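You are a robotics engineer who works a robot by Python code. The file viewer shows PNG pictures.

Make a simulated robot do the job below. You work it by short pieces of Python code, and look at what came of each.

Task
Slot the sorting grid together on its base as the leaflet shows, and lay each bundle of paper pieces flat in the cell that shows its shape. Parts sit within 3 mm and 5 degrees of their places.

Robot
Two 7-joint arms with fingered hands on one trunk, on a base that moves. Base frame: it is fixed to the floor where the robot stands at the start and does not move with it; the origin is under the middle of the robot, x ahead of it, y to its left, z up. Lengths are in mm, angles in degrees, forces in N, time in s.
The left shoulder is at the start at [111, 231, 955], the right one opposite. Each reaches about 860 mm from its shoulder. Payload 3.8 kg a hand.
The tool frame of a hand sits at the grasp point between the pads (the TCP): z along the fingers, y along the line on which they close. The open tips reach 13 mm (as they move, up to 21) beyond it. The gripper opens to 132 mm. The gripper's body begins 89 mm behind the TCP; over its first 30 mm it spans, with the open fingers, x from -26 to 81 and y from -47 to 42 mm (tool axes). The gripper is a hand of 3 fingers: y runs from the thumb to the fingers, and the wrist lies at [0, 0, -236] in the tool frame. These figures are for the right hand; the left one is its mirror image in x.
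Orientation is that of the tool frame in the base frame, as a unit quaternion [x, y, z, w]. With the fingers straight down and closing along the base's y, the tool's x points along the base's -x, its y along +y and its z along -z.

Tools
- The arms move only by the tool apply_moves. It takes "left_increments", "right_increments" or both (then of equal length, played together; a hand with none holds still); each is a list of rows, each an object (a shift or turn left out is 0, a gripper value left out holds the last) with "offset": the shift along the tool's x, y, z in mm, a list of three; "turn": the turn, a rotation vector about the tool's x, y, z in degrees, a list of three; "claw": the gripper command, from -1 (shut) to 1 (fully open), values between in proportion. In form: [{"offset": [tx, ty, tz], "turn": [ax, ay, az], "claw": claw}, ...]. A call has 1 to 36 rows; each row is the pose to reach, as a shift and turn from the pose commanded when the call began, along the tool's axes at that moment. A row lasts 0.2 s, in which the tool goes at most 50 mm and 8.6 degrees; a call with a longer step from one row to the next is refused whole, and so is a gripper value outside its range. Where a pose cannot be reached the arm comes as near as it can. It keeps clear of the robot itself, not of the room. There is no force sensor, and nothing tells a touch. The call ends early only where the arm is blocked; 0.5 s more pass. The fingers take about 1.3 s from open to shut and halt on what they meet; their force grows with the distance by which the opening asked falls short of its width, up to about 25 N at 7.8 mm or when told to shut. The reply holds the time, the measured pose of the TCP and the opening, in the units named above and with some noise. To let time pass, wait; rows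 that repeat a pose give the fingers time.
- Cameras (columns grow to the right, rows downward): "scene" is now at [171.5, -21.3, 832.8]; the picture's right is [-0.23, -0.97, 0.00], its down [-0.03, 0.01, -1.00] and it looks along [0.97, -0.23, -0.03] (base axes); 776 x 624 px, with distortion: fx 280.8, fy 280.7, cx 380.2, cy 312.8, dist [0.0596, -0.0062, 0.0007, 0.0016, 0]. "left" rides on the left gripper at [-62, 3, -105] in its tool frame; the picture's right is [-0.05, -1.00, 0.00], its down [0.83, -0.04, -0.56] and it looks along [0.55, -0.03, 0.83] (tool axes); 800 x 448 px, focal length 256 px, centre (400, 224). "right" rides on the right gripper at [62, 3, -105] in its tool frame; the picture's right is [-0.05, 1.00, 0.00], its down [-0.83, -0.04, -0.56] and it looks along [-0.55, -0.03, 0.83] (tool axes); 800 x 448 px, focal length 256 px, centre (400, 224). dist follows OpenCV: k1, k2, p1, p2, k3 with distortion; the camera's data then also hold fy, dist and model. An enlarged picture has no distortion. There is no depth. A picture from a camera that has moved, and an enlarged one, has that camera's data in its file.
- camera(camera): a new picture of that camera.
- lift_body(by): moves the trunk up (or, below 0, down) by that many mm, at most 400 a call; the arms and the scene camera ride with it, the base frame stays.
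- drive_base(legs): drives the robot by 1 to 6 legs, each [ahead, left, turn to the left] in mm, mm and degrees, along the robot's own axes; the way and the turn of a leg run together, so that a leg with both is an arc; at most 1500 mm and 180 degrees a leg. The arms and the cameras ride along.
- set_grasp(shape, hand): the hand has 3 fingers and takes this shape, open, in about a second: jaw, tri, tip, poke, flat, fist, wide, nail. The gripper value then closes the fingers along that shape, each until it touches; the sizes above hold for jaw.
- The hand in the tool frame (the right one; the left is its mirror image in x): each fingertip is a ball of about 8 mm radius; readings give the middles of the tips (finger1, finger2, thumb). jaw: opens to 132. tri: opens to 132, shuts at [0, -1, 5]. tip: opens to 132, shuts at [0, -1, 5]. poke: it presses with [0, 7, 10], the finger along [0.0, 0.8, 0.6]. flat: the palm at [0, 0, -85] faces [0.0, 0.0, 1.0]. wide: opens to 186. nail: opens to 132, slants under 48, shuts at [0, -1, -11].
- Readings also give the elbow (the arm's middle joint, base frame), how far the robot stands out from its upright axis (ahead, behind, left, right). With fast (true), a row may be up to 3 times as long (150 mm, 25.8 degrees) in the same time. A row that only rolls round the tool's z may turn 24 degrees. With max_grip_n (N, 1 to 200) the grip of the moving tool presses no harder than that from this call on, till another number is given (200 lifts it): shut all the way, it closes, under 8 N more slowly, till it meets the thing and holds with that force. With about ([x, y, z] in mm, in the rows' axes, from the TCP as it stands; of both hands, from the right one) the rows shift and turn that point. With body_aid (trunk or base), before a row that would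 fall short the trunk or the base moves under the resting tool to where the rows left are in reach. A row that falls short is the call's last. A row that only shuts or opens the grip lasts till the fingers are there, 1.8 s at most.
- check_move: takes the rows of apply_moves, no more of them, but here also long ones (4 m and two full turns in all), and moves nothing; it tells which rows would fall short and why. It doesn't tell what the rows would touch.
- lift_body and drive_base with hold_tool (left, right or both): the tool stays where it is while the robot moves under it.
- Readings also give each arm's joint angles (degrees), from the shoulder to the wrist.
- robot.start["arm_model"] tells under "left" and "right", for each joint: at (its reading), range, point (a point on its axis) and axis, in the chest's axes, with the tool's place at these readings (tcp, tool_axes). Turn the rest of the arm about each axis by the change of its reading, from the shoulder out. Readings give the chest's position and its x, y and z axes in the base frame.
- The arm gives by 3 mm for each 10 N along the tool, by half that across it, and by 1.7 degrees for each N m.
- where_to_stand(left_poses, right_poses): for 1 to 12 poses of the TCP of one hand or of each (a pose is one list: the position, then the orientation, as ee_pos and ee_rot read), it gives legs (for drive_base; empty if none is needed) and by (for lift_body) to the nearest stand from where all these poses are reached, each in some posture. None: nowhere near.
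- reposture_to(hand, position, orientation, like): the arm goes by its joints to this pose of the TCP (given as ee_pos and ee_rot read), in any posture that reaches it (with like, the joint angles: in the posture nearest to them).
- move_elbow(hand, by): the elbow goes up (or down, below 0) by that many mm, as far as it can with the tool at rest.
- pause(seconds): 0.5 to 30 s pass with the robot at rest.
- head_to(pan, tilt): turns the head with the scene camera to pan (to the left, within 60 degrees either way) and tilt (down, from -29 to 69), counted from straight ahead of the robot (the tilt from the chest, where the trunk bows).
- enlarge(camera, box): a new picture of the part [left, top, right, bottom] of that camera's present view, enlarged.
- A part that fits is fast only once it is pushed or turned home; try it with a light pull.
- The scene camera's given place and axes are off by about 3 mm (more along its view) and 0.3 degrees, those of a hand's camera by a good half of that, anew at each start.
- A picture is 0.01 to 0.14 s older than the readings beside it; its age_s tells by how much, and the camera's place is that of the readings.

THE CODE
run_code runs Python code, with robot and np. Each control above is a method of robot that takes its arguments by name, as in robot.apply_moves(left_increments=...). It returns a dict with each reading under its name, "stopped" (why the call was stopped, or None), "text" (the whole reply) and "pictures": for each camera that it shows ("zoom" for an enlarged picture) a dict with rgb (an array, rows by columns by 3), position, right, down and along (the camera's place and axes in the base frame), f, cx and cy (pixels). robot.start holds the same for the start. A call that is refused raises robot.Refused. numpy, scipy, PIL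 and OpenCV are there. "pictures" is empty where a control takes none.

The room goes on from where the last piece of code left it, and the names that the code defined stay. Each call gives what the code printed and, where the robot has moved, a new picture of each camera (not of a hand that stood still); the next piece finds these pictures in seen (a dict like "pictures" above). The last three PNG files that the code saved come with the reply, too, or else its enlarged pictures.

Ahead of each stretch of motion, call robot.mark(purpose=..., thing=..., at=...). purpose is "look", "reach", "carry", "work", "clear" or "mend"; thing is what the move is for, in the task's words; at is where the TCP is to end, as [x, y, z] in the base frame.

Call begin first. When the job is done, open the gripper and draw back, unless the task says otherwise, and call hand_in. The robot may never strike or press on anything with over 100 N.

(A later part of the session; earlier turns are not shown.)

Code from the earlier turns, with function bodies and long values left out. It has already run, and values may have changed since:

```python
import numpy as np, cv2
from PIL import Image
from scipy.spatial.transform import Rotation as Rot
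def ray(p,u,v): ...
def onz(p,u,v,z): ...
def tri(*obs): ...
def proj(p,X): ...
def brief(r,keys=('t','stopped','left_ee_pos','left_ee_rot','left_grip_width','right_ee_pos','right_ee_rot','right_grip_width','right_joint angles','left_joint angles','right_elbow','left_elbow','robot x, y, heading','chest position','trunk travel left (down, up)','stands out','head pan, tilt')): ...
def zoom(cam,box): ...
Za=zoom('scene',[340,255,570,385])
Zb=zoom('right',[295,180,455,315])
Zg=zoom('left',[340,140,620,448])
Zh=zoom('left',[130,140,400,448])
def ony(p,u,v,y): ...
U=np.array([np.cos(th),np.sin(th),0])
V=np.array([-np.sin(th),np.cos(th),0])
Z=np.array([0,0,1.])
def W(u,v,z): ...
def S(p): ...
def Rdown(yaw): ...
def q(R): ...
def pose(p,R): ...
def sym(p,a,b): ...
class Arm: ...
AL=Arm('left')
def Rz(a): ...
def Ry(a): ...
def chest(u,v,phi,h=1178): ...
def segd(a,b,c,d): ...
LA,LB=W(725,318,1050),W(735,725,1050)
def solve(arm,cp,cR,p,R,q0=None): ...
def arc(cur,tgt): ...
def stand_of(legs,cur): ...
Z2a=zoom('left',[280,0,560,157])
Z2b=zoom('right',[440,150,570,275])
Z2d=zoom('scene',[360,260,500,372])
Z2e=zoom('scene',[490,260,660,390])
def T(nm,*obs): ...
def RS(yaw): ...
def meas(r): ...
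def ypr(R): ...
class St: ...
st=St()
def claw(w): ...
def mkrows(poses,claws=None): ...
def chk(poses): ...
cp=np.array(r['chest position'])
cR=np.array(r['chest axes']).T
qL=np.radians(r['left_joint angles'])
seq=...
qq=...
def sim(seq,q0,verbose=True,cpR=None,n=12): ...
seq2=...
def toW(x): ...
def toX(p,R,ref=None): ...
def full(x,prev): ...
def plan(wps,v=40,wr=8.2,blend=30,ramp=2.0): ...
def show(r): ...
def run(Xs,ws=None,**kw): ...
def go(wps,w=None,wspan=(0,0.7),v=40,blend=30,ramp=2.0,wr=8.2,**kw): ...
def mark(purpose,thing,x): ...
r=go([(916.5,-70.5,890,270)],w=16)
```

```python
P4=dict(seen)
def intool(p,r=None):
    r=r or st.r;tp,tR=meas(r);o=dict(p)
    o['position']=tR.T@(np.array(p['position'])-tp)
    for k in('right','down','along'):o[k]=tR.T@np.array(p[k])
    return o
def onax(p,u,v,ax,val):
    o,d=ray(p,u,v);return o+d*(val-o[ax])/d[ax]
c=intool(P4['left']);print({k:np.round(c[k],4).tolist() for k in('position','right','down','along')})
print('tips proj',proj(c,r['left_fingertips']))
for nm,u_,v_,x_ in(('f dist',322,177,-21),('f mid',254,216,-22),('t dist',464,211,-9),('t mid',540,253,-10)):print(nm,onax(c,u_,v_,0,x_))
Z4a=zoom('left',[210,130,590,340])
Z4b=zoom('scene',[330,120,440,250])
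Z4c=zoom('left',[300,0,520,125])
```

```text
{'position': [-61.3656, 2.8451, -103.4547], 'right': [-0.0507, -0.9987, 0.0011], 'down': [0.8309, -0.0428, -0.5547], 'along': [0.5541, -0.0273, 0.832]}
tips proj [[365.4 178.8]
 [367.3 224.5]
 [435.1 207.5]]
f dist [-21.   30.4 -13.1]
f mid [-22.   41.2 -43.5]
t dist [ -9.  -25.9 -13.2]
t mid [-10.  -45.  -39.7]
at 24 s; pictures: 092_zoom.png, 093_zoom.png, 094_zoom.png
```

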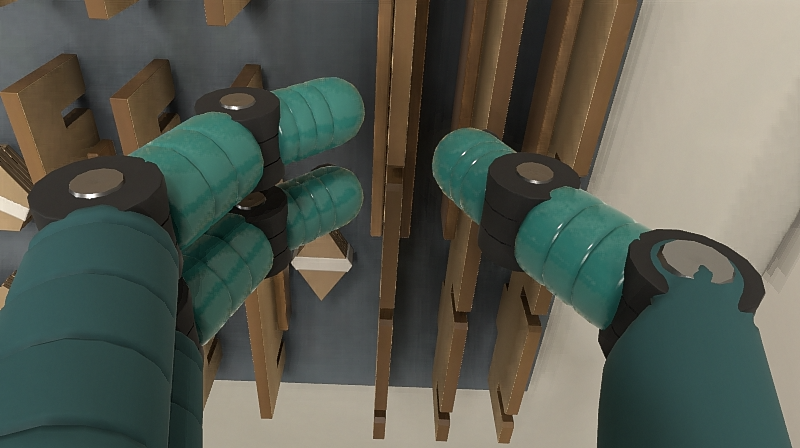

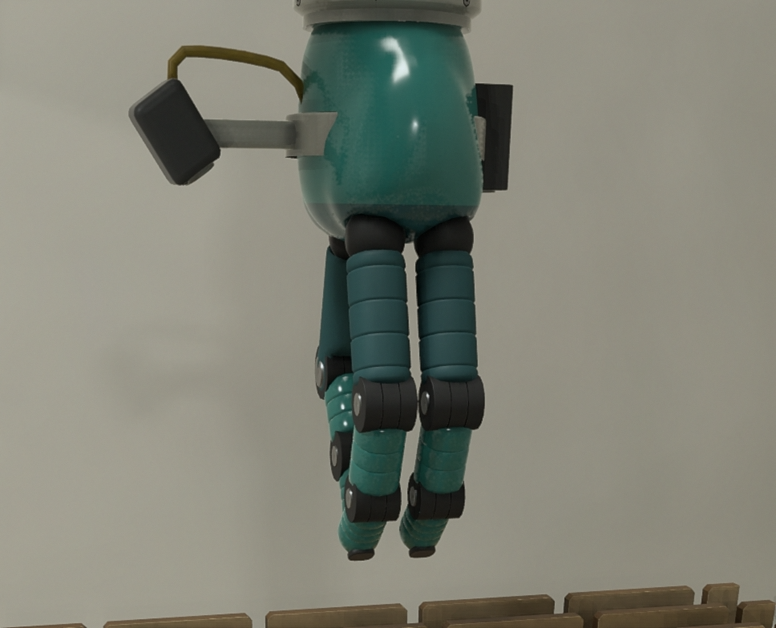

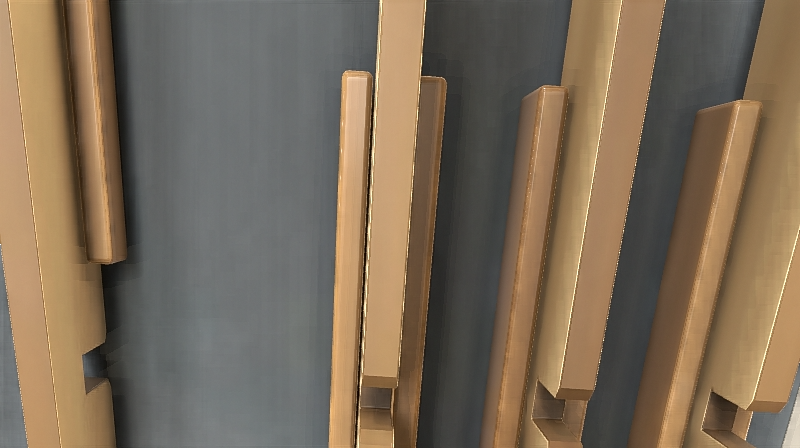

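```python
np.set_printoptions(precision=2,suppress=True,linewidth=170)
print(r['pictures'].keys())
if 'left' in r['pictures']:
    c=intool(r['pictures']['left'],r);print({k:np.round(c[k],4).tolist() for k in('position','right','down','along')})
for i in range(3):
    rr=robot.pause(seconds=0.5);x=show(rr)
    p=robot.camera(camera='left')['pictures']['left'];c=intool(p,rr);print({k:np.round(c[k],4).tolist() for k in('position','right','down','along')},rr['left_fingertips'],rr['robot x, y, heading'],rr['chest position'])
```

```text
dict_keys([])
t 24.2 stop None | meas [915.04 -67.77 889.5  270.13  -0.03  -0.32] | err [-1.46  2.73 -0.5   0.13 -0.03 -0.32] | w 14.8 | q [ 114.   81. -111.   78.  -68.   70.   75.] elb [ 815.  196. 1220.] clr 176 chest z 1131
{'position': [-61.3573, 3.0169, -103.4547], 'right': [-0.051, -0.9987, 0.0006], 'down': [0.831, -0.0428, -0.5546], 'along': [0.5539, -0.0279, 0.8321]} [[-12.3, 16.5, 6.6], [12.4, 16.0, 5.6], [0.0, -17.2, 4.4]] [296.1, 133.8, -73.2] [306.1, 113.3, 1130.9]
t 24.7 stop None | meas [915.04 -67.77 889.6  270.13  -0.03  -0.32] | err [-1.46  2.73 -0.4   0.13 -0.03 -0.32] | w 14.8 | q [ 114.   81. -111.   78.  -68.   70.   75.] elb [ 815.  196. 1220.] clr 176 chest z 1131
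{'position': [-61.3579, 3.017, -103.5547], 'right': [-0.0508, -0.9987, 0.0006], 'down': [0.8309, -0.0427, -0.5548], 'along': [0.5541, -0.0278, 0.832]} [[-12.3, 16.5, 6.6], [12.4, 16.0, 5.6], [0.0, -17.2, 4.4]] [296.1, 133.8, -73.2] [306.1, 113.3, 1130.9]
t 25.2 stop None | meas [915.04 -67.77 889.6  270.13  -0.03  -0.32] | err [-1.46  2.73 -0.4   0.13 -0.03 -0.32] | w 14.8 | q [ 114.   81. -111.   78.  -68.   70.   75.] elb [ 814.  197. 1220.] clr 176 chest z 1131
{'position': [-61.3777, 2.919, -103.4546], 'right': [-0.0509, -0.9987, 0.0006], 'down': [0.831, -0.0427, -0.5547], 'along': [0.554, -0.0279, 0.832]} [[-12.3, 16.5, 6.6], [12.4, 16.0, 5.6], [0.0, -17.2, 4.4]] [296.1, 133.8, -73.2] [306.1, 113.3, 1130.9]
at 25 s; pictures: scene
```

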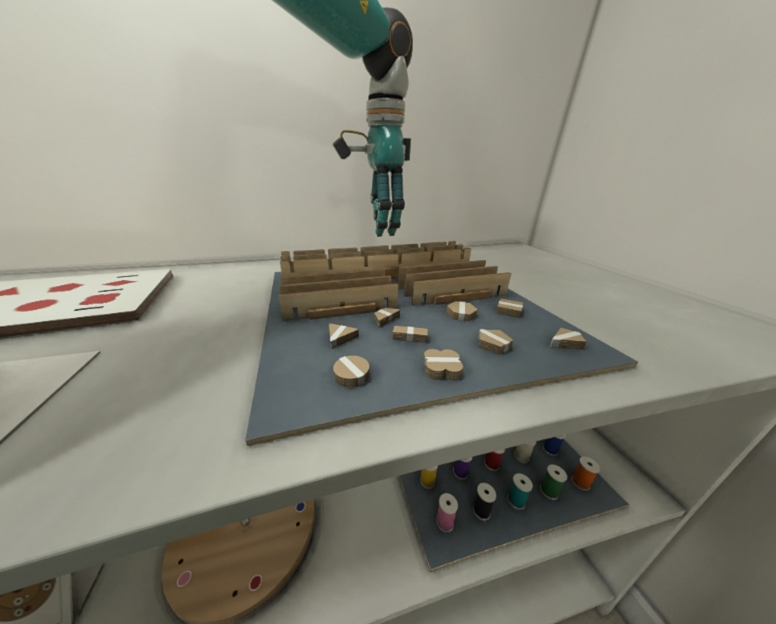

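```python
import os
def grab(cam,pts,zoomf=3.0,base=None):
    """zoom tiles that cover the world points"""
    base=base or robot.camera(camera=cam)['pictures'][cam]
    H,Wd=base['rgb'].shape[:2];uv=proj(base,pts)
    ok=(np.array(pts)-base['position'])@base['along']>1
    uv=uv[ok];uv=uv[(uv[:,0]>-3)&(uv[:,0]<Wd+3)&(uv[:,1]>-3)&(uv[:,1]<H+3)]
    if len(uv)==0:return [base]
    x0,y0=np.maximum(uv.min(0)-4,0);x1,y1=np.minimum(uv.max(0)+4,[Wd,H])
    tw,thh=Wd/zoomf,H/zoomf;nx=max(1,int(np.ceil((x1-x0-6)/(tw-6))));ny=max(1,int(np.ceil((y1-y0-6)/(thh-6))))
    xs=np.linspace(x0,x1-tw,nx) if nx>1 else [(x0+x1-tw)/2];ys=np.linspace(y0,y1-thh,ny) if ny>1 else [(y0+y1-thh)/2]
    T_=[base]
    for a in xs:
        for b in ys:
            a_=min(max(a,0),Wd-tw);b_=min(max(b,0),H-thh)
            if not ((uv[:,0]>a_-2)&(uv[:,0]<a_+tw+2)&(uv[:,1]>b_-2)&(uv[:,1]<b_+thh+2)).any():continue
            T_.append(zoom(cam,[round(a_),round(b_),round(a_+tw),round(b_+thh)]))
    return T_
def sample(tiles,X,corr=None):
    sh=X.shape[:-1];X=X.reshape(-1,3)
    if corr is not None:X=corr(X)
    out=np.zeros((len(X),3),np.float32)
    for t in tiles:
        uv=proj(t,X).astype(np.float32);H,Wd=t['rgb'].shape[:2]
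        uv-=0.5 if PIXC else 0
        ok=(uv[:,0]>=0)&(uv[:,0]<=Wd-1)&(uv[:,1]>=0)&(uv[:,1]<=H-1)&((X-t['position'])@t['along']>0)
        if not ok.any():continue
        from scipy.ndimage import map_coordinates
        for ch in range(3):out[ok,ch]=map_coordinates(t['rgb'][...,ch].astype(np.float32),[uv[ok,1],uv[ok,0]],order=1)
    return out.reshape(*sh,3)
PIXC=True
def grid(ur,vr,z,res,F=None):
    us=np.arange(ur[1],ur[0],-res);vs=np.arange(vr[1],vr[0],-res)
    uu,vv=np.meshgrid(us,vs,indexing='ij')
    o,a,b=F if F is not None else (np.zeros(3),U,V)
    return o+uu[...,None]*a+vv[...,None]*b+z*np.cross(a,b),us,vs
def ortho(cam,ur,vr,z,res=0.25,zoomf=3,tiles=None,F=None,name=None,step=10,marks=(),gain=1.0):
    X,us,vs=grid(ur,vr,z,res,F)
    if tiles is None:tiles=grab(cam,X[::8,::8].reshape(-1,3),zoomf)
    raw=sample(tiles,X);im=np.clip(raw*gain,0,255).astype(np.uint8).copy()
    for a in np.arange(np.ceil(ur[0]/step)*step,ur[1],step):
        y=int(round((ur[1]-a)/res));cv2.line(im,(0,y),(8,y),(255,0,0),1);cv2.putText(im,f'{a:.0f}',(9,y+4),0,0.35,(255,255,0),1)
    st2=step*(2 if step/res<30 else 1)
    for b in np.arange(np.ceil(vr[0]/st2)*st2,vr[1],st2):
        x=int(round((vr[1]-b)/res));cv2.line(im,(x,0),(x,8),(255,0,0),1);cv2.putText(im,f'{b:.0f}',(x-12,19),0,0.35,(255,255,0),1)
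    for m in marks:
        m=np.array(m,float);pts=np.stack([(vr[1]-m[:,1])/res,(ur[1]-m[:,0])/res],1)
        cv2.polylines(im,[np.round(pts*16).astype(np.int32)],True,(0,255,0),1,cv2.LINE_AA,4)
    if name:Image.fromarray(im).save(name)
    return dict(im=im,raw=raw,us=us,vs=vs,tiles=tiles)
def rect(u0,u1,v0,v1):return [(u0,v0),(u0,v1),(u1,v1),(u1,v0)]
O=ortho('left',(895,995),(-275,25),839.5,res=0.25,zoomf=3,name='o1.png')
T4=O['tiles'];print(len(T4),{k:v for k,v in T4[1].items() if k!='rgb'})
```

```text
4 {'position': array([ 891. , -194.9,  993.4]), 'right': array([ 0.99, -0.15, -0.  ]), 'down': array([-0.13, -0.83,  0.55]), 'along': array([-0.09, -0.54, -0.84]), 'f': 767.9, 'cx': 167.8, 'cy': 671.2, 'age_s': 0.109}
at 25 s; pictures: o1.png
```

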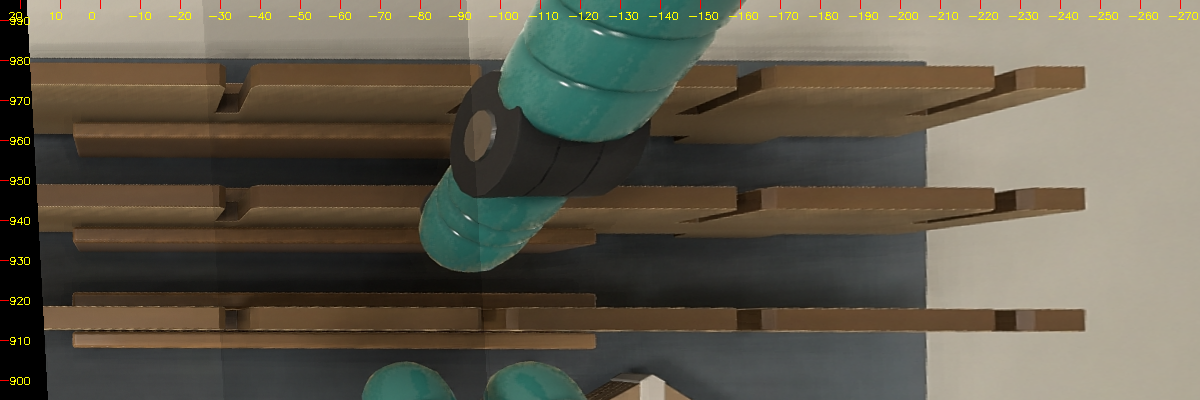

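```python
pl=P4['left']
def uvof(p,x):return proj(p,W(*x))[0]
a=uvof(pl,(915.3,-34,839.5));b=uvof(pl,(912.6,-246,839.5));b2=uvof(pl,(942.8,-246,839.5));c_=uvof(pl,(915.3,-98.5,839.5))
T('notch3',(pl,*a),(Z2a,281,99));T('notch3 scene',(pl,*a),(Z2d,556,167))
T('right end',(pl,*b),(Z2e,490,168));T('right end',(pl,*b),(Za,587,175));T('right end',(pl,*b),(Zb,181,347));T('right end',(pl,*b),(Z2b,332,376))
for z in (839.5,831):
    print(z,[S(onz(Z2a,*uv,z)).round(1).tolist() for uv in ((108,282),(124,266),(197,186),(281,99),(372,8))])
    print(z,[S(onz(Z2d,*uv,z)).round(1).tolist() for uv in ((82,151),(138,152),(346,160),(556,168))])
Z4d=zoom('scene',[275,215,405,320])
Z4e=zoom('scene',[385,215,515,320])
```

```text
notch3 [916.07 -33.5  843.92] [0.89, 0.89]
notch3 scene [915.22 -35.12 838.05] [0.85, 0.85]
right end [ 912.68 -259.19  834.15] [2.64, 2.64]
right end [ 912.78 -258.06  834.71] [2.49, 2.49]
right end [ 914.71 -260.4   834.48] [4.12, 4.12]
right end [ 913.7  -264.2   829.47] [1.74, 1.74]
839.5 [[916.2, 119.5, 839.5], [915.9, 104.1, 839.5], [917.5, 35.5, 839.5], [917.3, -33.7, 839.5], [916.0, -99.9, 839.5]]
839.5 [[914.2, 118.7, 839.5], [914.6, 100.2, 839.5], [913.0, 32.2, 839.5], [911.5, -35.1, 839.5]]
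831 [[916.8, 122.1, 831.0], [916.6, 106.5, 831.0], [918.2, 36.8, 831.0], [918.0, -33.5, 831.0], [916.7, -100.7, 831.0]]
831 [[932.5, 120.4, 831.0], [933.0, 101.1, 831.0], [931.3, 30.4, 831.0], [929.7, -39.5, 831.0]]
at 25 s; pictures: 106_zoom.png, 107_zoom.png
```

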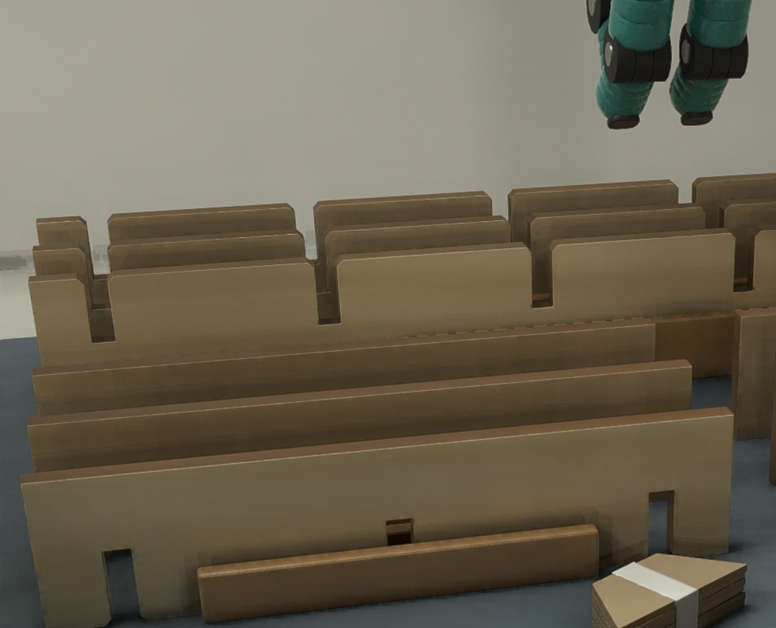

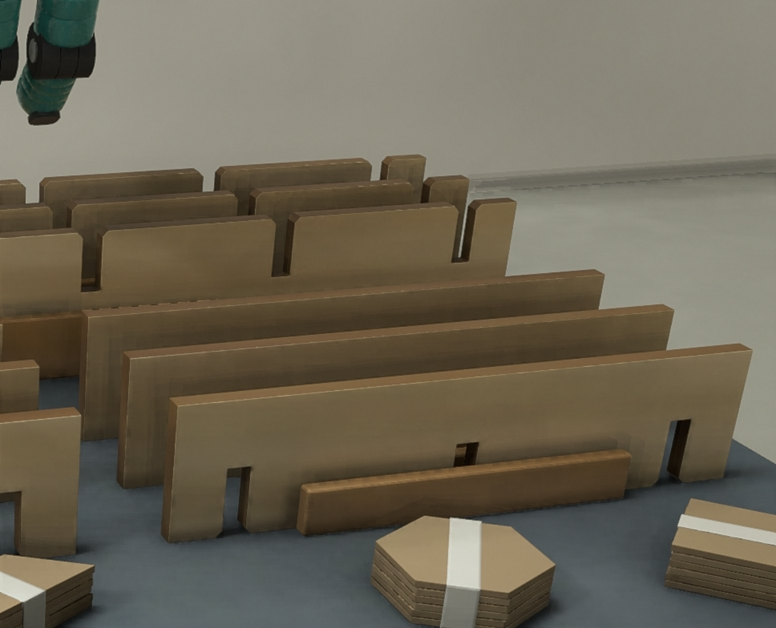

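```python
def drawballs(p,tips,rad=8,col=(255,0,0),im=None):
    im=p['rgb'].copy() if im is None else im
    for t in tips:
        d=np.array(t)-p['position'];D=np.linalg.norm(d);d/=D;a=np.cross(d,[1,0,0.3]);a/=np.linalg.norm(a);b=np.cross(d,a)
        an=np.linspace(0,2*np.pi,60);rr_=rad*np.sqrt(1-rad**2/D**2)
        C=np.array(t)-d*rad**2/D+rr_*(np.cos(an)[:,None]*a+np.sin(an)[:,None]*b)
        cv2.polylines(im,[np.round((proj(p,C)-0.5)*16).astype(np.int32)],True,col,1,cv2.LINE_AA,4)
    return im
Z4f=zoom('left',[335,160,469,235])
Image.fromarray(drawballs(intool(Z4f,rr),rr['left_fingertips'])).save('a.png')
tp,tR=meas(rr)
Z4g=zoom('scene',[345,185,425,265])
Image.fromarray(drawballs(Z4g,[tp+tR@np.array(t) for t in rr['left_fingertips']])).save('b.png')
c=dict(Zh);cc=intool(Z4f,rr)
for k in('position','right','down','along'):c[k]=cc[k]
im=drawballs(c,robot.start['left_fingertips'])
c2=dict(Zg)
for k in('position','right','down','along'):c2[k]=cc[k]
im2=drawballs(c2,robot.start['left_fingertips'])
Image.fromarray(cv2.resize(np.hstack([im[0:180,260:460],im2[20:200,420:620]]),None,fx=3,fy=3,interpolation=cv2.INTER_CUBIC)).save('c.png')
```

```text
at 25 s; pictures: a.png, b.png, c.png
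```

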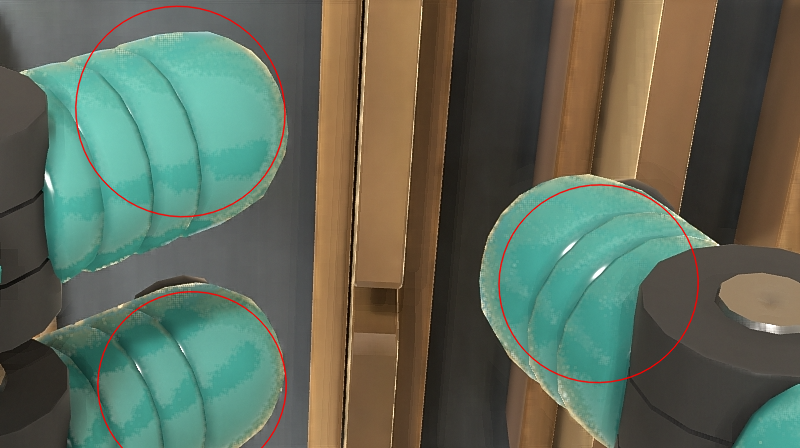

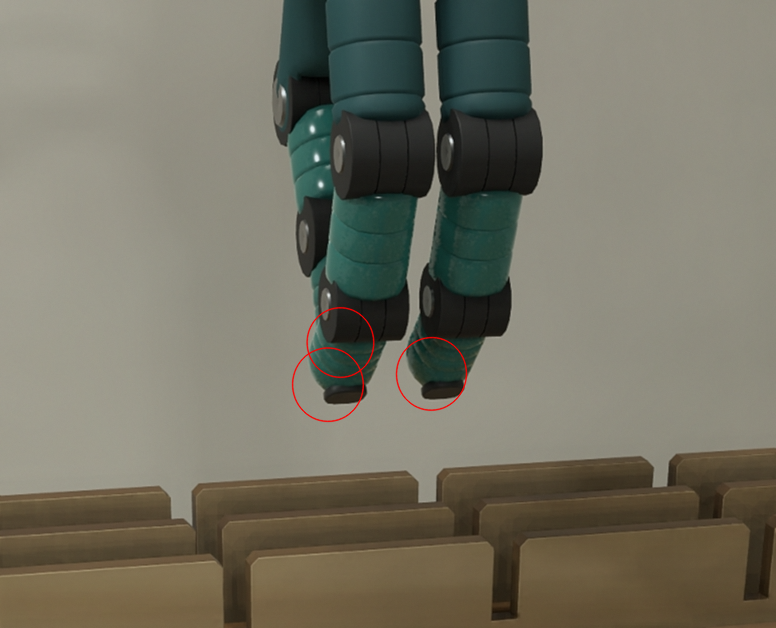

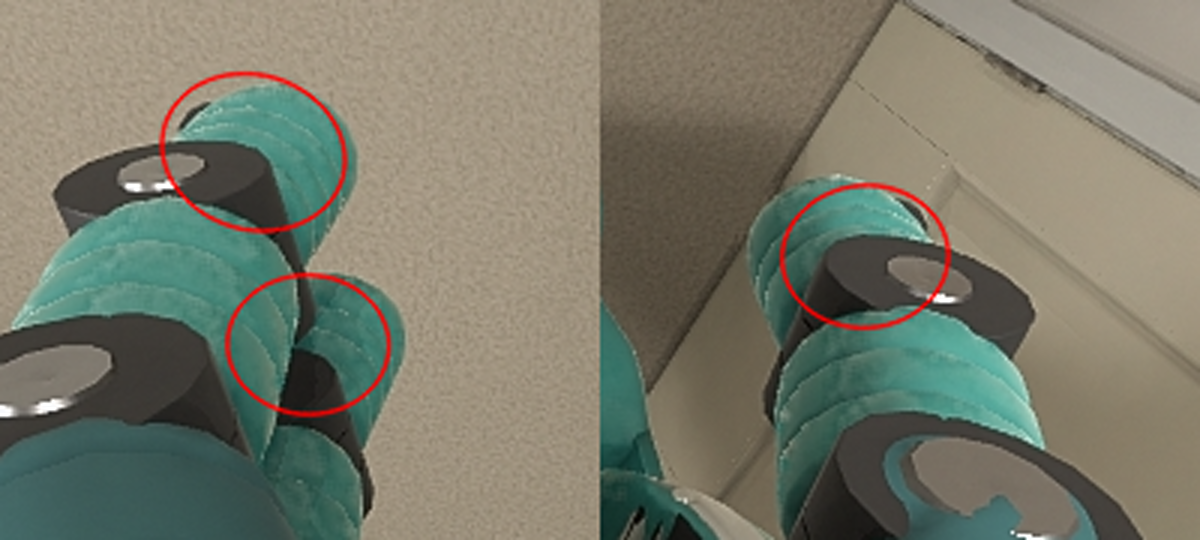

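```python
CAL=dict(t=np.array([0.7,0.0,-3.7]),r=np.zeros(3))   # in camera axes (right,down,along)
def camR(p):
    M=np.stack([p['right'],p['down'],p['along']],1);a,_,b=np.linalg.svd(M);return a@b
def fix(p,cal=None):
    cal=cal or CAL
    p=p.get('raw',p);o=dict(p);M=camR(p);o['position']=np.array(p['position'])+M@cal['t'];M=M@Rot.from_rotvec(np.radians(cal['r'])).as_matrix()
    o['right'],o['down'],o['along']=M.T;o['raw']=p;return o
_grab=grab
def grab(cam,pts,zoomf=3.0,base=None):
    T_=_grab(cam,pts,zoomf,base);return [fix(t) for t in T_] if cam=='left' else T_
from scipy.ndimage import gaussian_filter1d
def edges(prof,xs,n=4,sig=1.0,mins=0.6):
    g=np.sqrt((gaussian_filter1d(prof,sig,axis=0,order=1)**2).sum(-1));out=[]
    for i in range(1,len(g)-1):
        if g[i]>=g[i-1] and g[i]>g[i+1]:
            d=0.5*(g[i-1]-g[i+1])/(g[i-1]-2*g[i]+g[i+1]);out.append((g[i],xs[i]+d*(xs[1]-xs[0])))
    out=sorted(out,reverse=True)[:n];return [(round(float(x),2),round(float(s),1)) for s,x in sorted(out,key=lambda a:a[1])]
O=ortho('left',(900,995),(-275,25),834.7,res=0.2,tiles=[fix(t) for t in T4],name='o1.png')
def uprof(O,v0,v1,u0,u1,n=4,sig=1.0):
    m=(O['vs']>v0)&(O['vs']<v1);k=(O['us']>u0)&(O['us']<u1);return edges(O['raw'][k][:,m].mean(1),O['us'][k],n,sig)
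def vprof(O,u0,u1,v0,v1,n=4,sig=1.0):
    m=(O['vs']>v0)&(O['vs']<v1);k=(O['us']>u0)&(O['us']<u1);return edges(O['raw'][k][:,m].mean(0),O['vs'][m],n,sig)
for v_ in (5,-60,-140,-200,-250):print(v_,uprof(O,v_-5,v_+5,908,922,4),uprof(O,v_-5,v_+5,940,955,3),uprof(O,v_-5,v_+5,970,986,3))
print(vprof(O,913.5,917,-270,10,18))
print(S(fix(pl)['position']))
Image.fromarray(drawballs(intool(fix(Z4f),rr),rr['left_fingertips'])).save('a.png')
```

```text
5 [(908.64, 32.6), (912.12, 29.3), (913.28, 53.1), (919.53, 29.8)] [(945.4, 14.3), (945.81, 27.1), (951.56, 28.3)] [(977.38, 20.7), (977.88, 17.8), (984.76, 45.2)]
-60 [(908.44, 23.9), (913.09, 38.4), (913.62, 17.0), (919.39, 36.1)] [(941.36, 6.2), (945.61, 24.9), (951.39, 26.5)] [(977.17, 12.8), (977.63, 20.6), (984.52, 36.3)]
-140 [(908.74, 1.0), (912.8, 19.2), (913.36, 18.4), (919.22, 33.9)] [(944.81, 7.1), (945.36, 20.6), (951.18, 21.0)] [(974.6, 2.6), (975.36, 3.7), (976.07, 6.4)]
-200 [(912.64, 18.3), (913.2, 24.7), (918.59, 14.3), (919.09, 27.1)] [(944.65, 5.3), (945.18, 8.5), (951.0, 12.6)] [(976.58, 12.4), (977.14, 16.2), (983.97, 41.0)]
-250 [(912.96, 57.0), (913.71, 2.0), (916.28, 0.7), (918.71, 54.8)] [(944.04, 22.5), (944.9, 17.7), (950.62, 56.5)] [(974.47, 10.5), (976.91, 17.0), (982.52, 44.5)]
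[(-256.28, 45.5), (-243.28, 8.8), (-239.05, 3.4), (-238.25, 32.1), (-232.73, 19.1), (-171.36, 21.1), (-164.85, 22.2), (-107.4, 7.0), (-104.17, 16.4), (-98.33, 8.2), (-97.69, 10.0), (-96.82, 7.7), (-36.89, 11.7), (-35.01, 3.7), (-34.03, 3.4), (-33.55, 4.9), (-30.41, 7.6), (-28.73, 24.3)]
[912.61  -4.81 996.39]
at 25 s; pictures: o1.png, a.png
```

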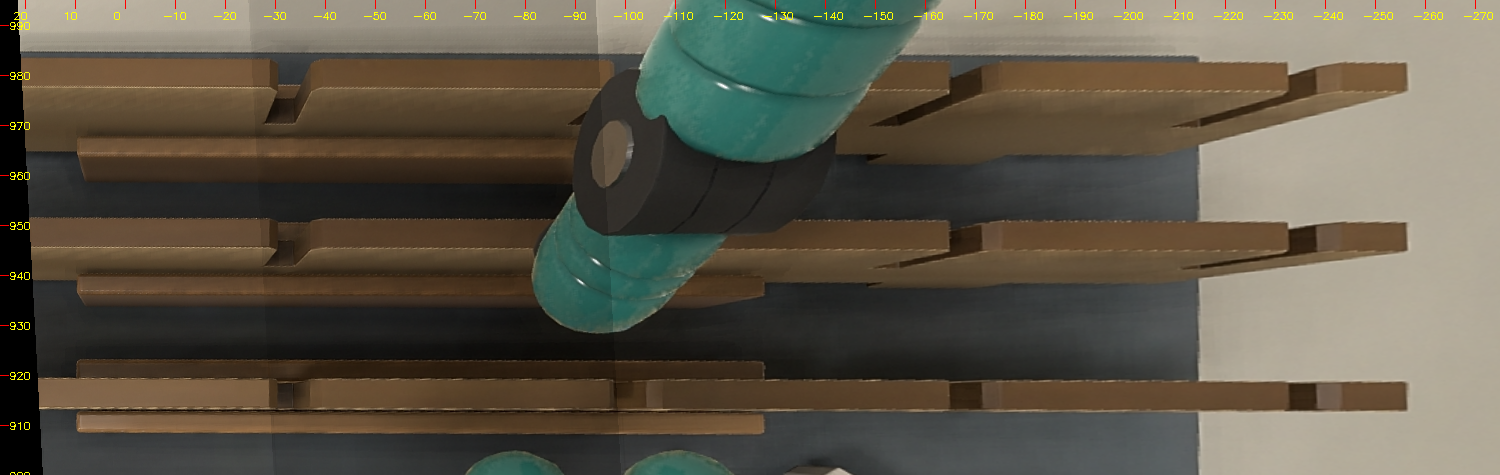

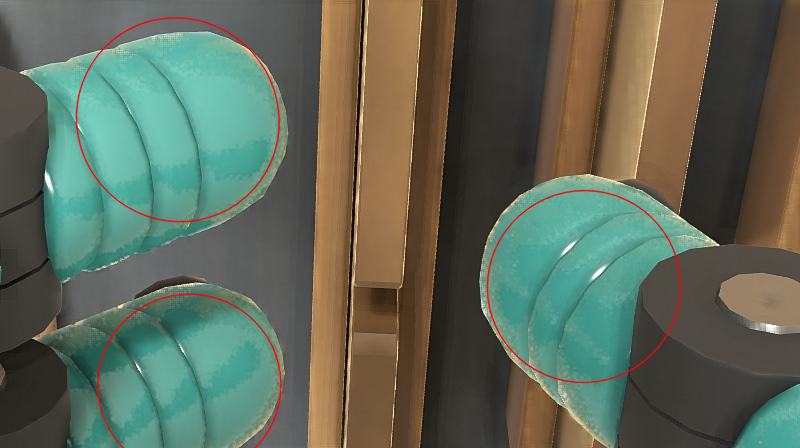

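```python
def camlog():
    p=robot.camera(camera='left')['pictures']['left'];tp,tR=meas(st.r);M=camR(p)
    CL.append(dict(x=st.x.copy(),m=toX(tp,tR,st.x[3]),pos=np.array(p['position']),M=M,q=np.array(st.r['left_joint angles']),cp=np.array(st.r['chest position']),cR=np.array(st.r['chest axes']).T))
    print('cam',S(p['position']),'in tool',tR.T@(p['position']-tp),'in cmd',st.R.T@(p['position']-st.p),'rot vs cmd',np.degrees(Rot.from_matrix(st.R.T@M@M0.T).as_rotvec()))
    return p
CL=[];st.r=rr
M0=meas(rr)[1].T@camR(Z4f)
def sync(x):
    st.x=np.array(x,float);st.p,st.R=toW(st.x)
sync([915.04,-67.77,889.6,270.13,-0.03,-0.32])
camlog()
r=go([(915.9,-66.8,846,270.13),(915.9,-66.8,833,270.13)],w=12.5,wspan=(0,0.4),v=[30,12],blend=5)
camlog()
Z5a=zoom('left',[335,160,469,235]);Z5b=zoom('scene',[345,205,425,285])
```

```text
cam [912.04  -6.98 993.4 ] in tool [ -61.38    2.92 -103.45] in cmd [ -61.37    2.92 -103.46] rot vs cmd [-0. -0. -0.]
t 26.5 stop None | meas [915.81 -66.59 832.5  270.04  -0.25  -0.06] | err [-0.09  0.21 -0.5  -0.09 -0.25 -0.06] | w 12.0 | q [ 107.   79. -111.   77.  -68.   63.   74.] elb [ 815.  188. 1194.] clr 167 chest z 1131
cam [912.96  -4.54 937.  ] in tool [ -62.15    3.26 -104.43] in cmd [ -62.26    2.8  -104.  ] rot vs cmd [-0.18 -0.04  0.01]
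at 27 s; pictures: scene, left, 113_zoom.png, 114_zoom.png
```

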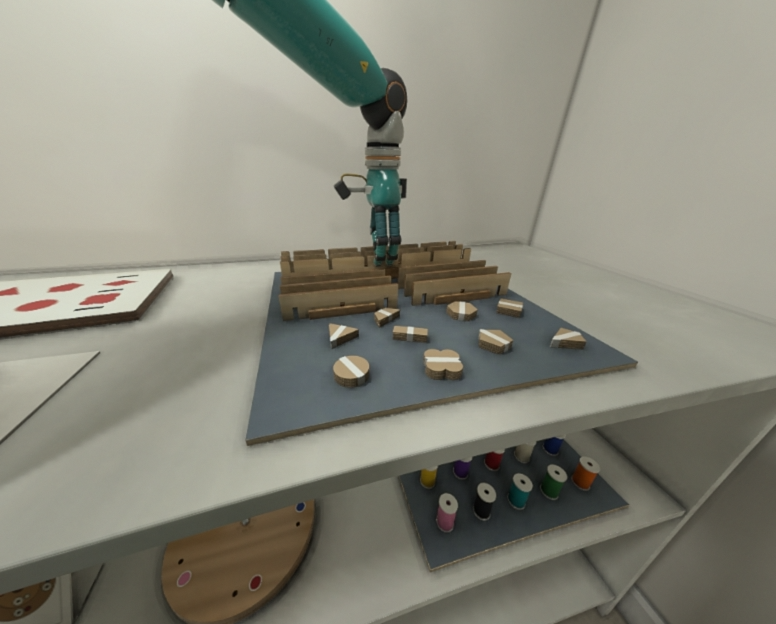

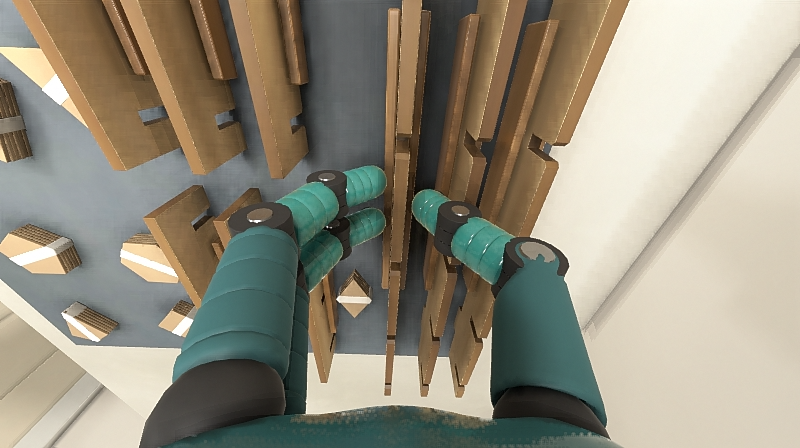

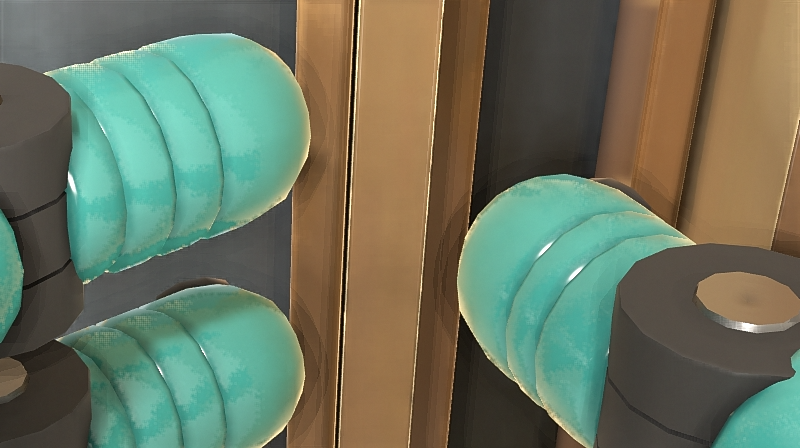

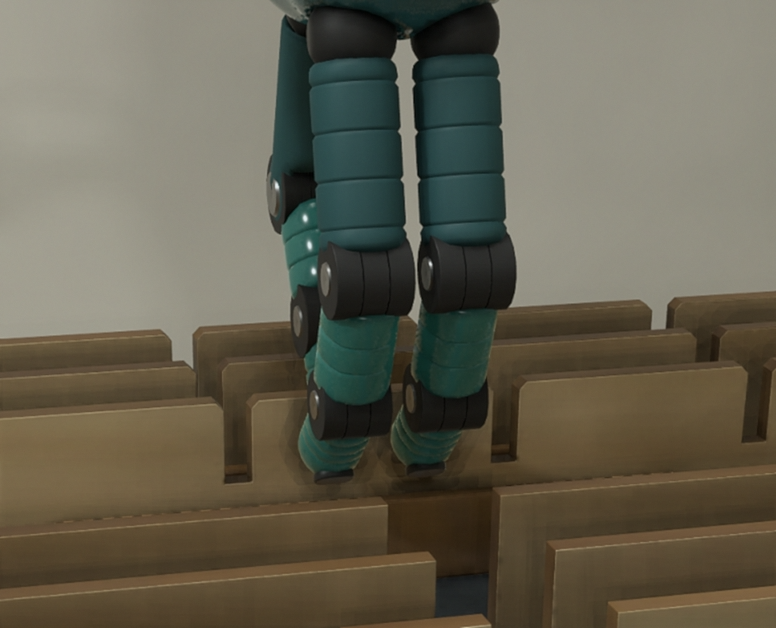

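```python
O=ortho('left',(905,990),(-275,15),834.7,res=0.2,zoomf=4);T5=O['tiles']
for v_ in (0,-60,-140,-200,-250):print(v_,uprof(O,v_-5,v_+5,908,922,4),uprof(O,v_-5,v_+5,940,955,3))
print(vprof(O,913.5,917,-270,10,14))
mark('carry','long strip',(1000,520,840))
r=run([st.x.copy()],[0])
print(r['left_fingertips'])
r=go([(915.9,-66.8,845,270.13),(915.9,-66.8,895,270.13)],v=[12,30],blend=5)
print(r['left_fingertips'])
camlog()
Z6a=zoom('left',[335,160,469,235]);Z6b=zoom('scene',[265,170,485,300])
```

```text
0 [(908.88, 50.9), (912.16, 41.9), (913.27, 60.3), (919.34, 51.0)] [(946.39, 24.6), (952.1, 23.0), (954.08, 6.3)]
-60 [(908.63, 22.6), (913.09, 33.4), (919.15, 48.4), (921.84, 27.0)] [(946.11, 12.3), (951.91, 11.9), (953.71, 10.9)]
-140 [(908.86, 1.9), (912.73, 17.4), (913.16, 15.2), (918.96, 36.1)] [(940.71, 4.3), (945.82, 26.9), (951.54, 14.0)]
-200 [(912.79, 60.0), (916.01, 0.5), (916.6, 0.5), (918.61, 61.7)] [(940.74, 8.0), (945.57, 13.4), (951.2, 65.4)]
-250 [(912.65, 54.5), (913.37, 0.8), (916.46, 0.6), (918.43, 54.3)] [(944.01, 15.7), (945.31, 22.8), (950.99, 53.8)]
[(-256.82, 39.5), (-243.72, 12.7), (-237.11, 37.2), (-233.17, 26.6), (-170.88, 31.4), (-165.58, 24.4), (-130.85, 24.5), (-108.15, 12.6), (-104.16, 37.1), (-97.76, 43.9), (-39.72, 12.4), (-37.03, 22.5), (-31.82, 12.5), (-29.02, 34.8)]
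t 27.6 stop None | meas [915.6  -66.53 832.4  270.04  -0.25  -0.06] | err [-0.3   0.27 -0.6  -0.09 -0.25 -0.06] | w 2.0 | q [ 107.   79. -111.   77.  -68.   63.   74.] elb [ 815.  188. 1194.] clr 167 chest z 1131
[[-12.4, 8.1, 5.3], [11.6, 8.1, 4.7], [0.3, -9.3, 3.9]]
t 29.0 stop None | meas [917.67 -67.63 893.6  270.04  -0.25  -0.06] | err [ 1.77 -0.83 -1.4  -0.09 -0.25 -0.06] | w 2.1 | q [ 114.   82. -112.   78.  -67.   70.   74.] elb [ 815.  197. 1218.] clr 176 chest z 1131
[[-12.4, 8.1, 5.3], [11.6, 8.1, 4.7], [0.3, -9.3, 3.9]]
cam [914.93  -6.17 999.  ] in tool [ -61.56    3.15 -105.33] in cmd [ -60.63    0.83 -104.  ] rot vs cmd [-0.23 -0.02 -0.08]
at 29 s; pictures: scene, left, 124_zoom.png, 128_zoom.png, 129_zoom.png
```

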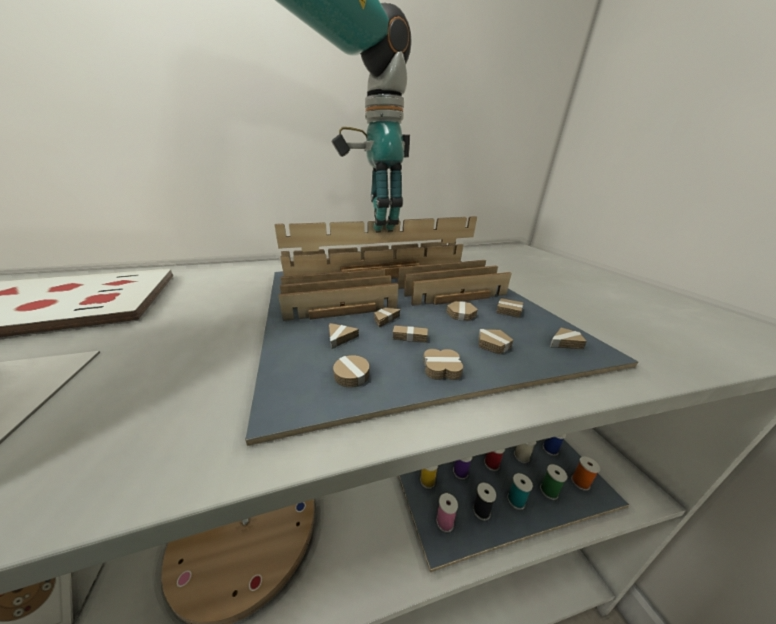

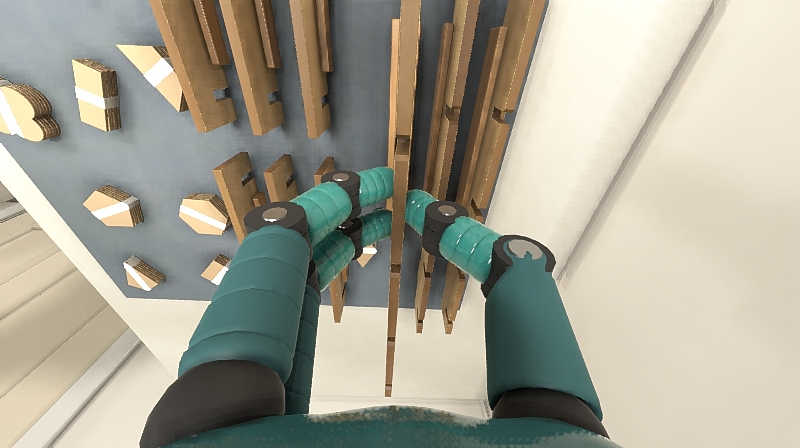

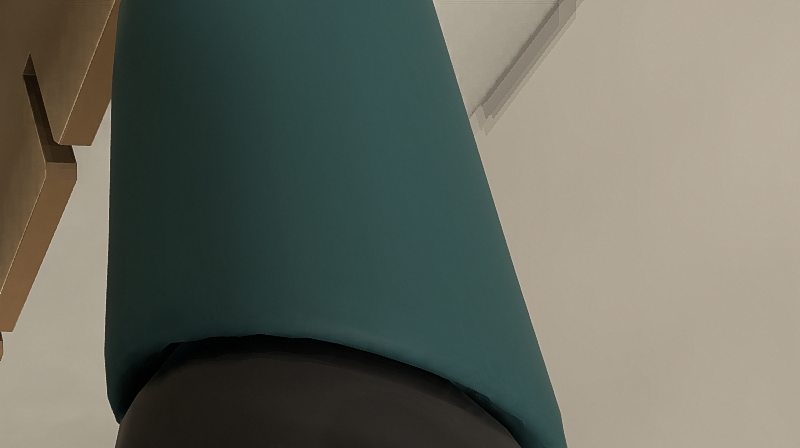

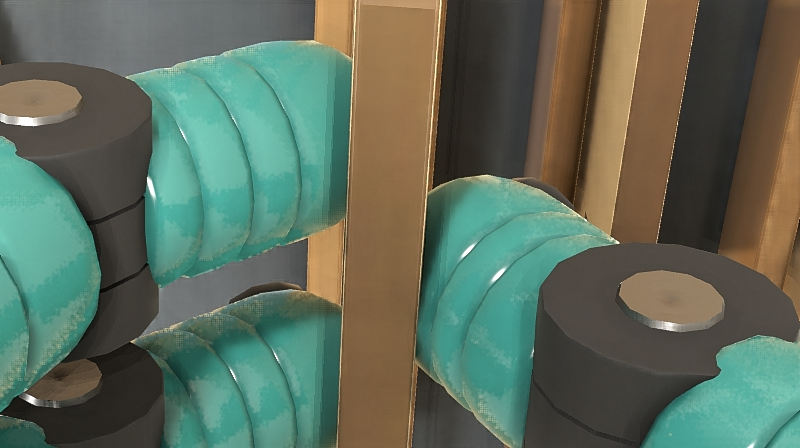

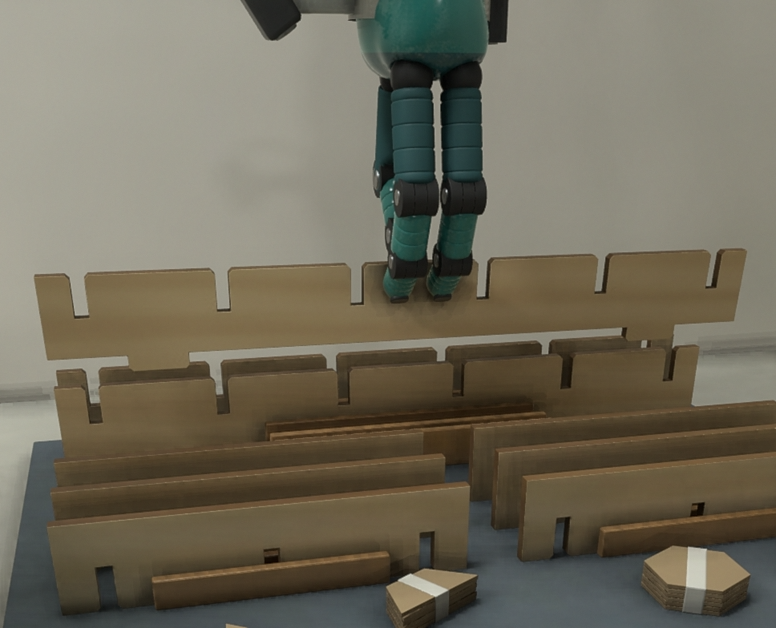

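```python
O=ortho('left',(905,990),(-275,15),834.7,res=0.2,zoomf=4);T6=O['tiles']
for v_ in (0,-60,-140,-200,-250):print(v_,uprof(O,v_-5,v_+5,940,955,3))
print(vprof(O,946.5,950,-270,10,10))
# side view: a=Z, b=V, normal = Z x V = -U
Os=ortho('scene',(840,905),(-275,135),-914,res=0.25,zoomf=5,F=(np.zeros(3),Z,V),name='o1.png')
for v_ in (112,80,60,30,0,-130,-170,-205,-225,-252):print(v_,uprof(Os,v_-2,v_+2,845,903,3))
print('notch',vprof(Os,884,890,-275,135,18));print('body',vprof(Os,864,872,-275,135,4));print('tabs',vprof(Os,853,856,-275,135,6))
# strip in camera frame before and after the grasp
def cframe(p):
    """tool frame as derived from the camera's pose"""
    p=p.get('raw',p);R=camR(p)@M0.T;return np.array(p['position'])-R@C0,R
C0=np.array([-61.7,3.1,-104.4])
def toolF(p):
    o,R=cframe(p);return (o,-R[:,1],-R[:,0])   # first axis -y, second -x ; normal = y x x = -z (up)
for nm,T_ in(('before',T5),('after',T6)):
    O=ortho('left',(-12,12),(-200,85),2.0,res=0.2,tiles=T_,F=toolF(T_[0]),name=nm+'.png')
    print(nm)
    for v_ in (70,5,-70,-135,-182):print(v_,uprof(O,v_-4,v_+4,-6,6,4))
    print(vprof(O,-1.5,1.5,-200,85,12))
```

```text
0 [(943.22, 24.6), (947.37, 32.3), (953.33, 28.9)]
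-60 [(943.18, 19.6), (947.24, 27.3), (953.15, 30.0)]
-140 [(940.64, 20.9), (941.93, 2.5), (946.95, 4.3)]
-200 [(940.54, 22.9), (946.86, 22.5), (952.82, 12.0)]
-250 [(945.35, 16.3), (946.75, 26.4), (952.5, 55.6)]
[(-257.86, 49.5), (-244.56, 5.4), (-239.66, 25.1), (-234.05, 23.4), (-172.46, 19.2), (-165.98, 25.0), (-93.35, 18.2), (-92.6, 12.6), (-30.19, 7.8), (-28.69, 12.3)]
112 [(850.72, 17.7), (860.06, 34.6), (865.02, 32.8)]
80 [(850.4, 17.4), (859.76, 30.7), (864.56, 26.7)]
60 [(850.14, 17.6), (851.58, 9.6), (856.61, 22.8)]
30 [(859.26, 38.9), (883.48, 39.1), (884.81, 56.8)]
0 [(849.57, 14.5), (858.96, 36.7), (863.56, 26.5)]
-130 [(857.64, 34.2), (862.0, 30.9), (902.54, 16.9)]
-170 [(857.25, 29.5), (861.53, 32.1), (901.85, 14.7)]
-205 [(848.89, 23.7), (853.17, 19.5), (901.91, 30.0)]
-225 [(848.45, 14.6), (860.8, 21.4), (901.68, 29.9)]
-252 [(860.48, 23.9), (900.07, 8.8), (901.31, 24.1)]
notch [(-263.27, 17.4), (-247.59, 27.5), (-244.11, 43.1), (-240.79, 18.6), (-179.03, 30.9), (-176.34, 49.8), (-172.28, 20.8), (-110.55, 35.4), (-108.65, 55.8), (-103.82, 29.4), (-42.23, 29.4), (-40.93, 43.8), (-35.5, 22.4), (25.97, 25.5), (26.77, 40.4), (32.72, 24.3), (100.79, 34.5), (116.76, 33.0)]
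body [(-262.46, 17.6), (26.98, 3.6), (79.1, 1.4), (116.94, 25.1)]
tabs [(-147.12, 45.6), (-86.69, 44.8), (-26.41, 43.1), (33.76, 41.7), (39.37, 46.9), (99.77, 46.3)]
before
70 [(-3.6, 44.9), (-2.49, 59.1), (3.57, 29.1), (5.03, 7.1)]
5 [(-3.41, 22.7), (-2.77, 28.9), (3.36, 52.2), (5.2, 8.2)]
-70 [(-3.3, 17.4), (-2.85, 15.2), (2.97, 36.2), (4.9, 1.5)]
-135 [(-3.37, 59.4), (-1.62, 0.5), (0.49, 0.5), (2.47, 58.0)]
-182 [(-3.6, 57.1), (-1.76, 0.5), (0.15, 0.5), (2.22, 55.6)]
[(-191.32, 43.1), (-178.14, 14.7), (-171.46, 36.4), (-167.53, 26.5), (-105.05, 34.4), (-99.72, 23.0), (-64.9, 25.0), (-38.16, 36.9), (-31.73, 44.4), (29.09, 24.0), (37.09, 36.7), (77.7, 96.1)]
after
70 [(-5.5, 39.5), (-3.31, 21.0), (3.02, 17.5), (3.46, 43.4)]
5 [(-5.83, 20.4), (-3.08, 16.4), (3.15, 29.8), (3.88, 9.7)]
-70 [(-3.01, 43.7), (2.81, 35.9), (4.42, 1.3), (5.19, 1.8)]
-135 [(-4.15, 6.3), (-3.21, 45.6), (2.88, 38.8), (3.85, 5.4)]
-182 [(-4.17, 4.5), (-3.14, 47.8), (-2.13, 5.1), (2.84, 28.8)]
[(-193.5, 22.9), (-173.35, 13.1), (-116.63, 18.0), (-112.62, 13.2), (-107.23, 31.4), (-101.97, 22.6), (-39.79, 20.9), (-33.26, 29.4), (25.69, 11.2), (28.46, 16.5), (36.55, 23.6), (77.7, 71.2)]
at 29 s; pictures: o1.png, before.png, after.png
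```

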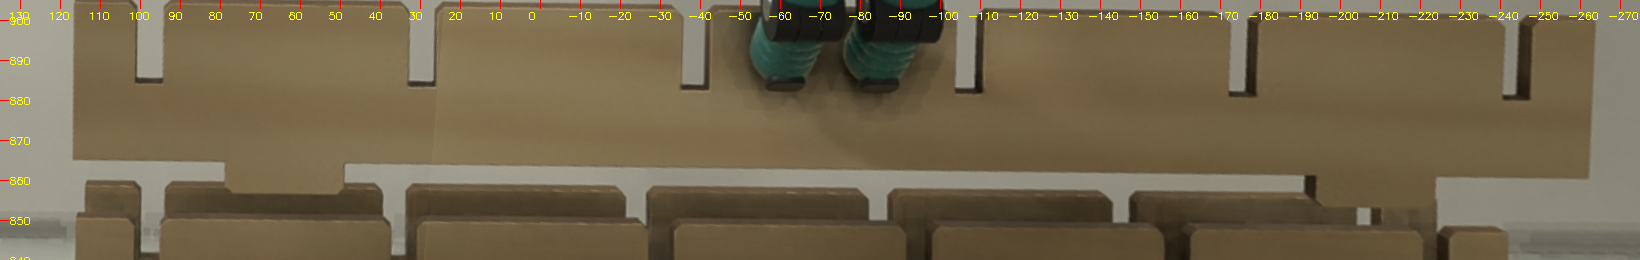

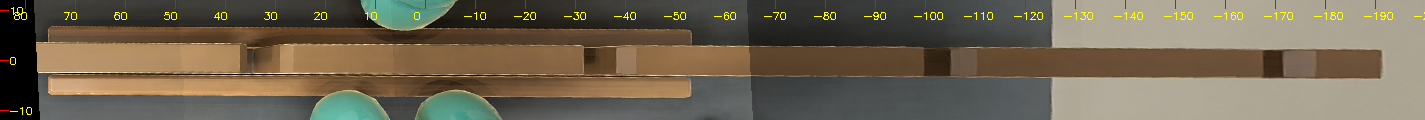

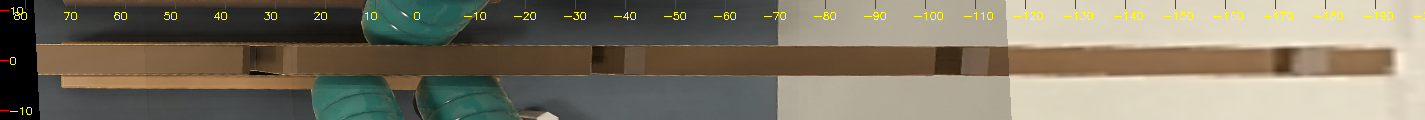

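```python
Z6c=zoom('left',[370,118,440,158])
Z6d=zoom('left',[360,250,430,290])
Z6e=zoom('scene',[440,205,500,265])
```

```text
at 29 s; pictures: 139_zoom.png, 140_zoom.png, 141_zoom.png
```

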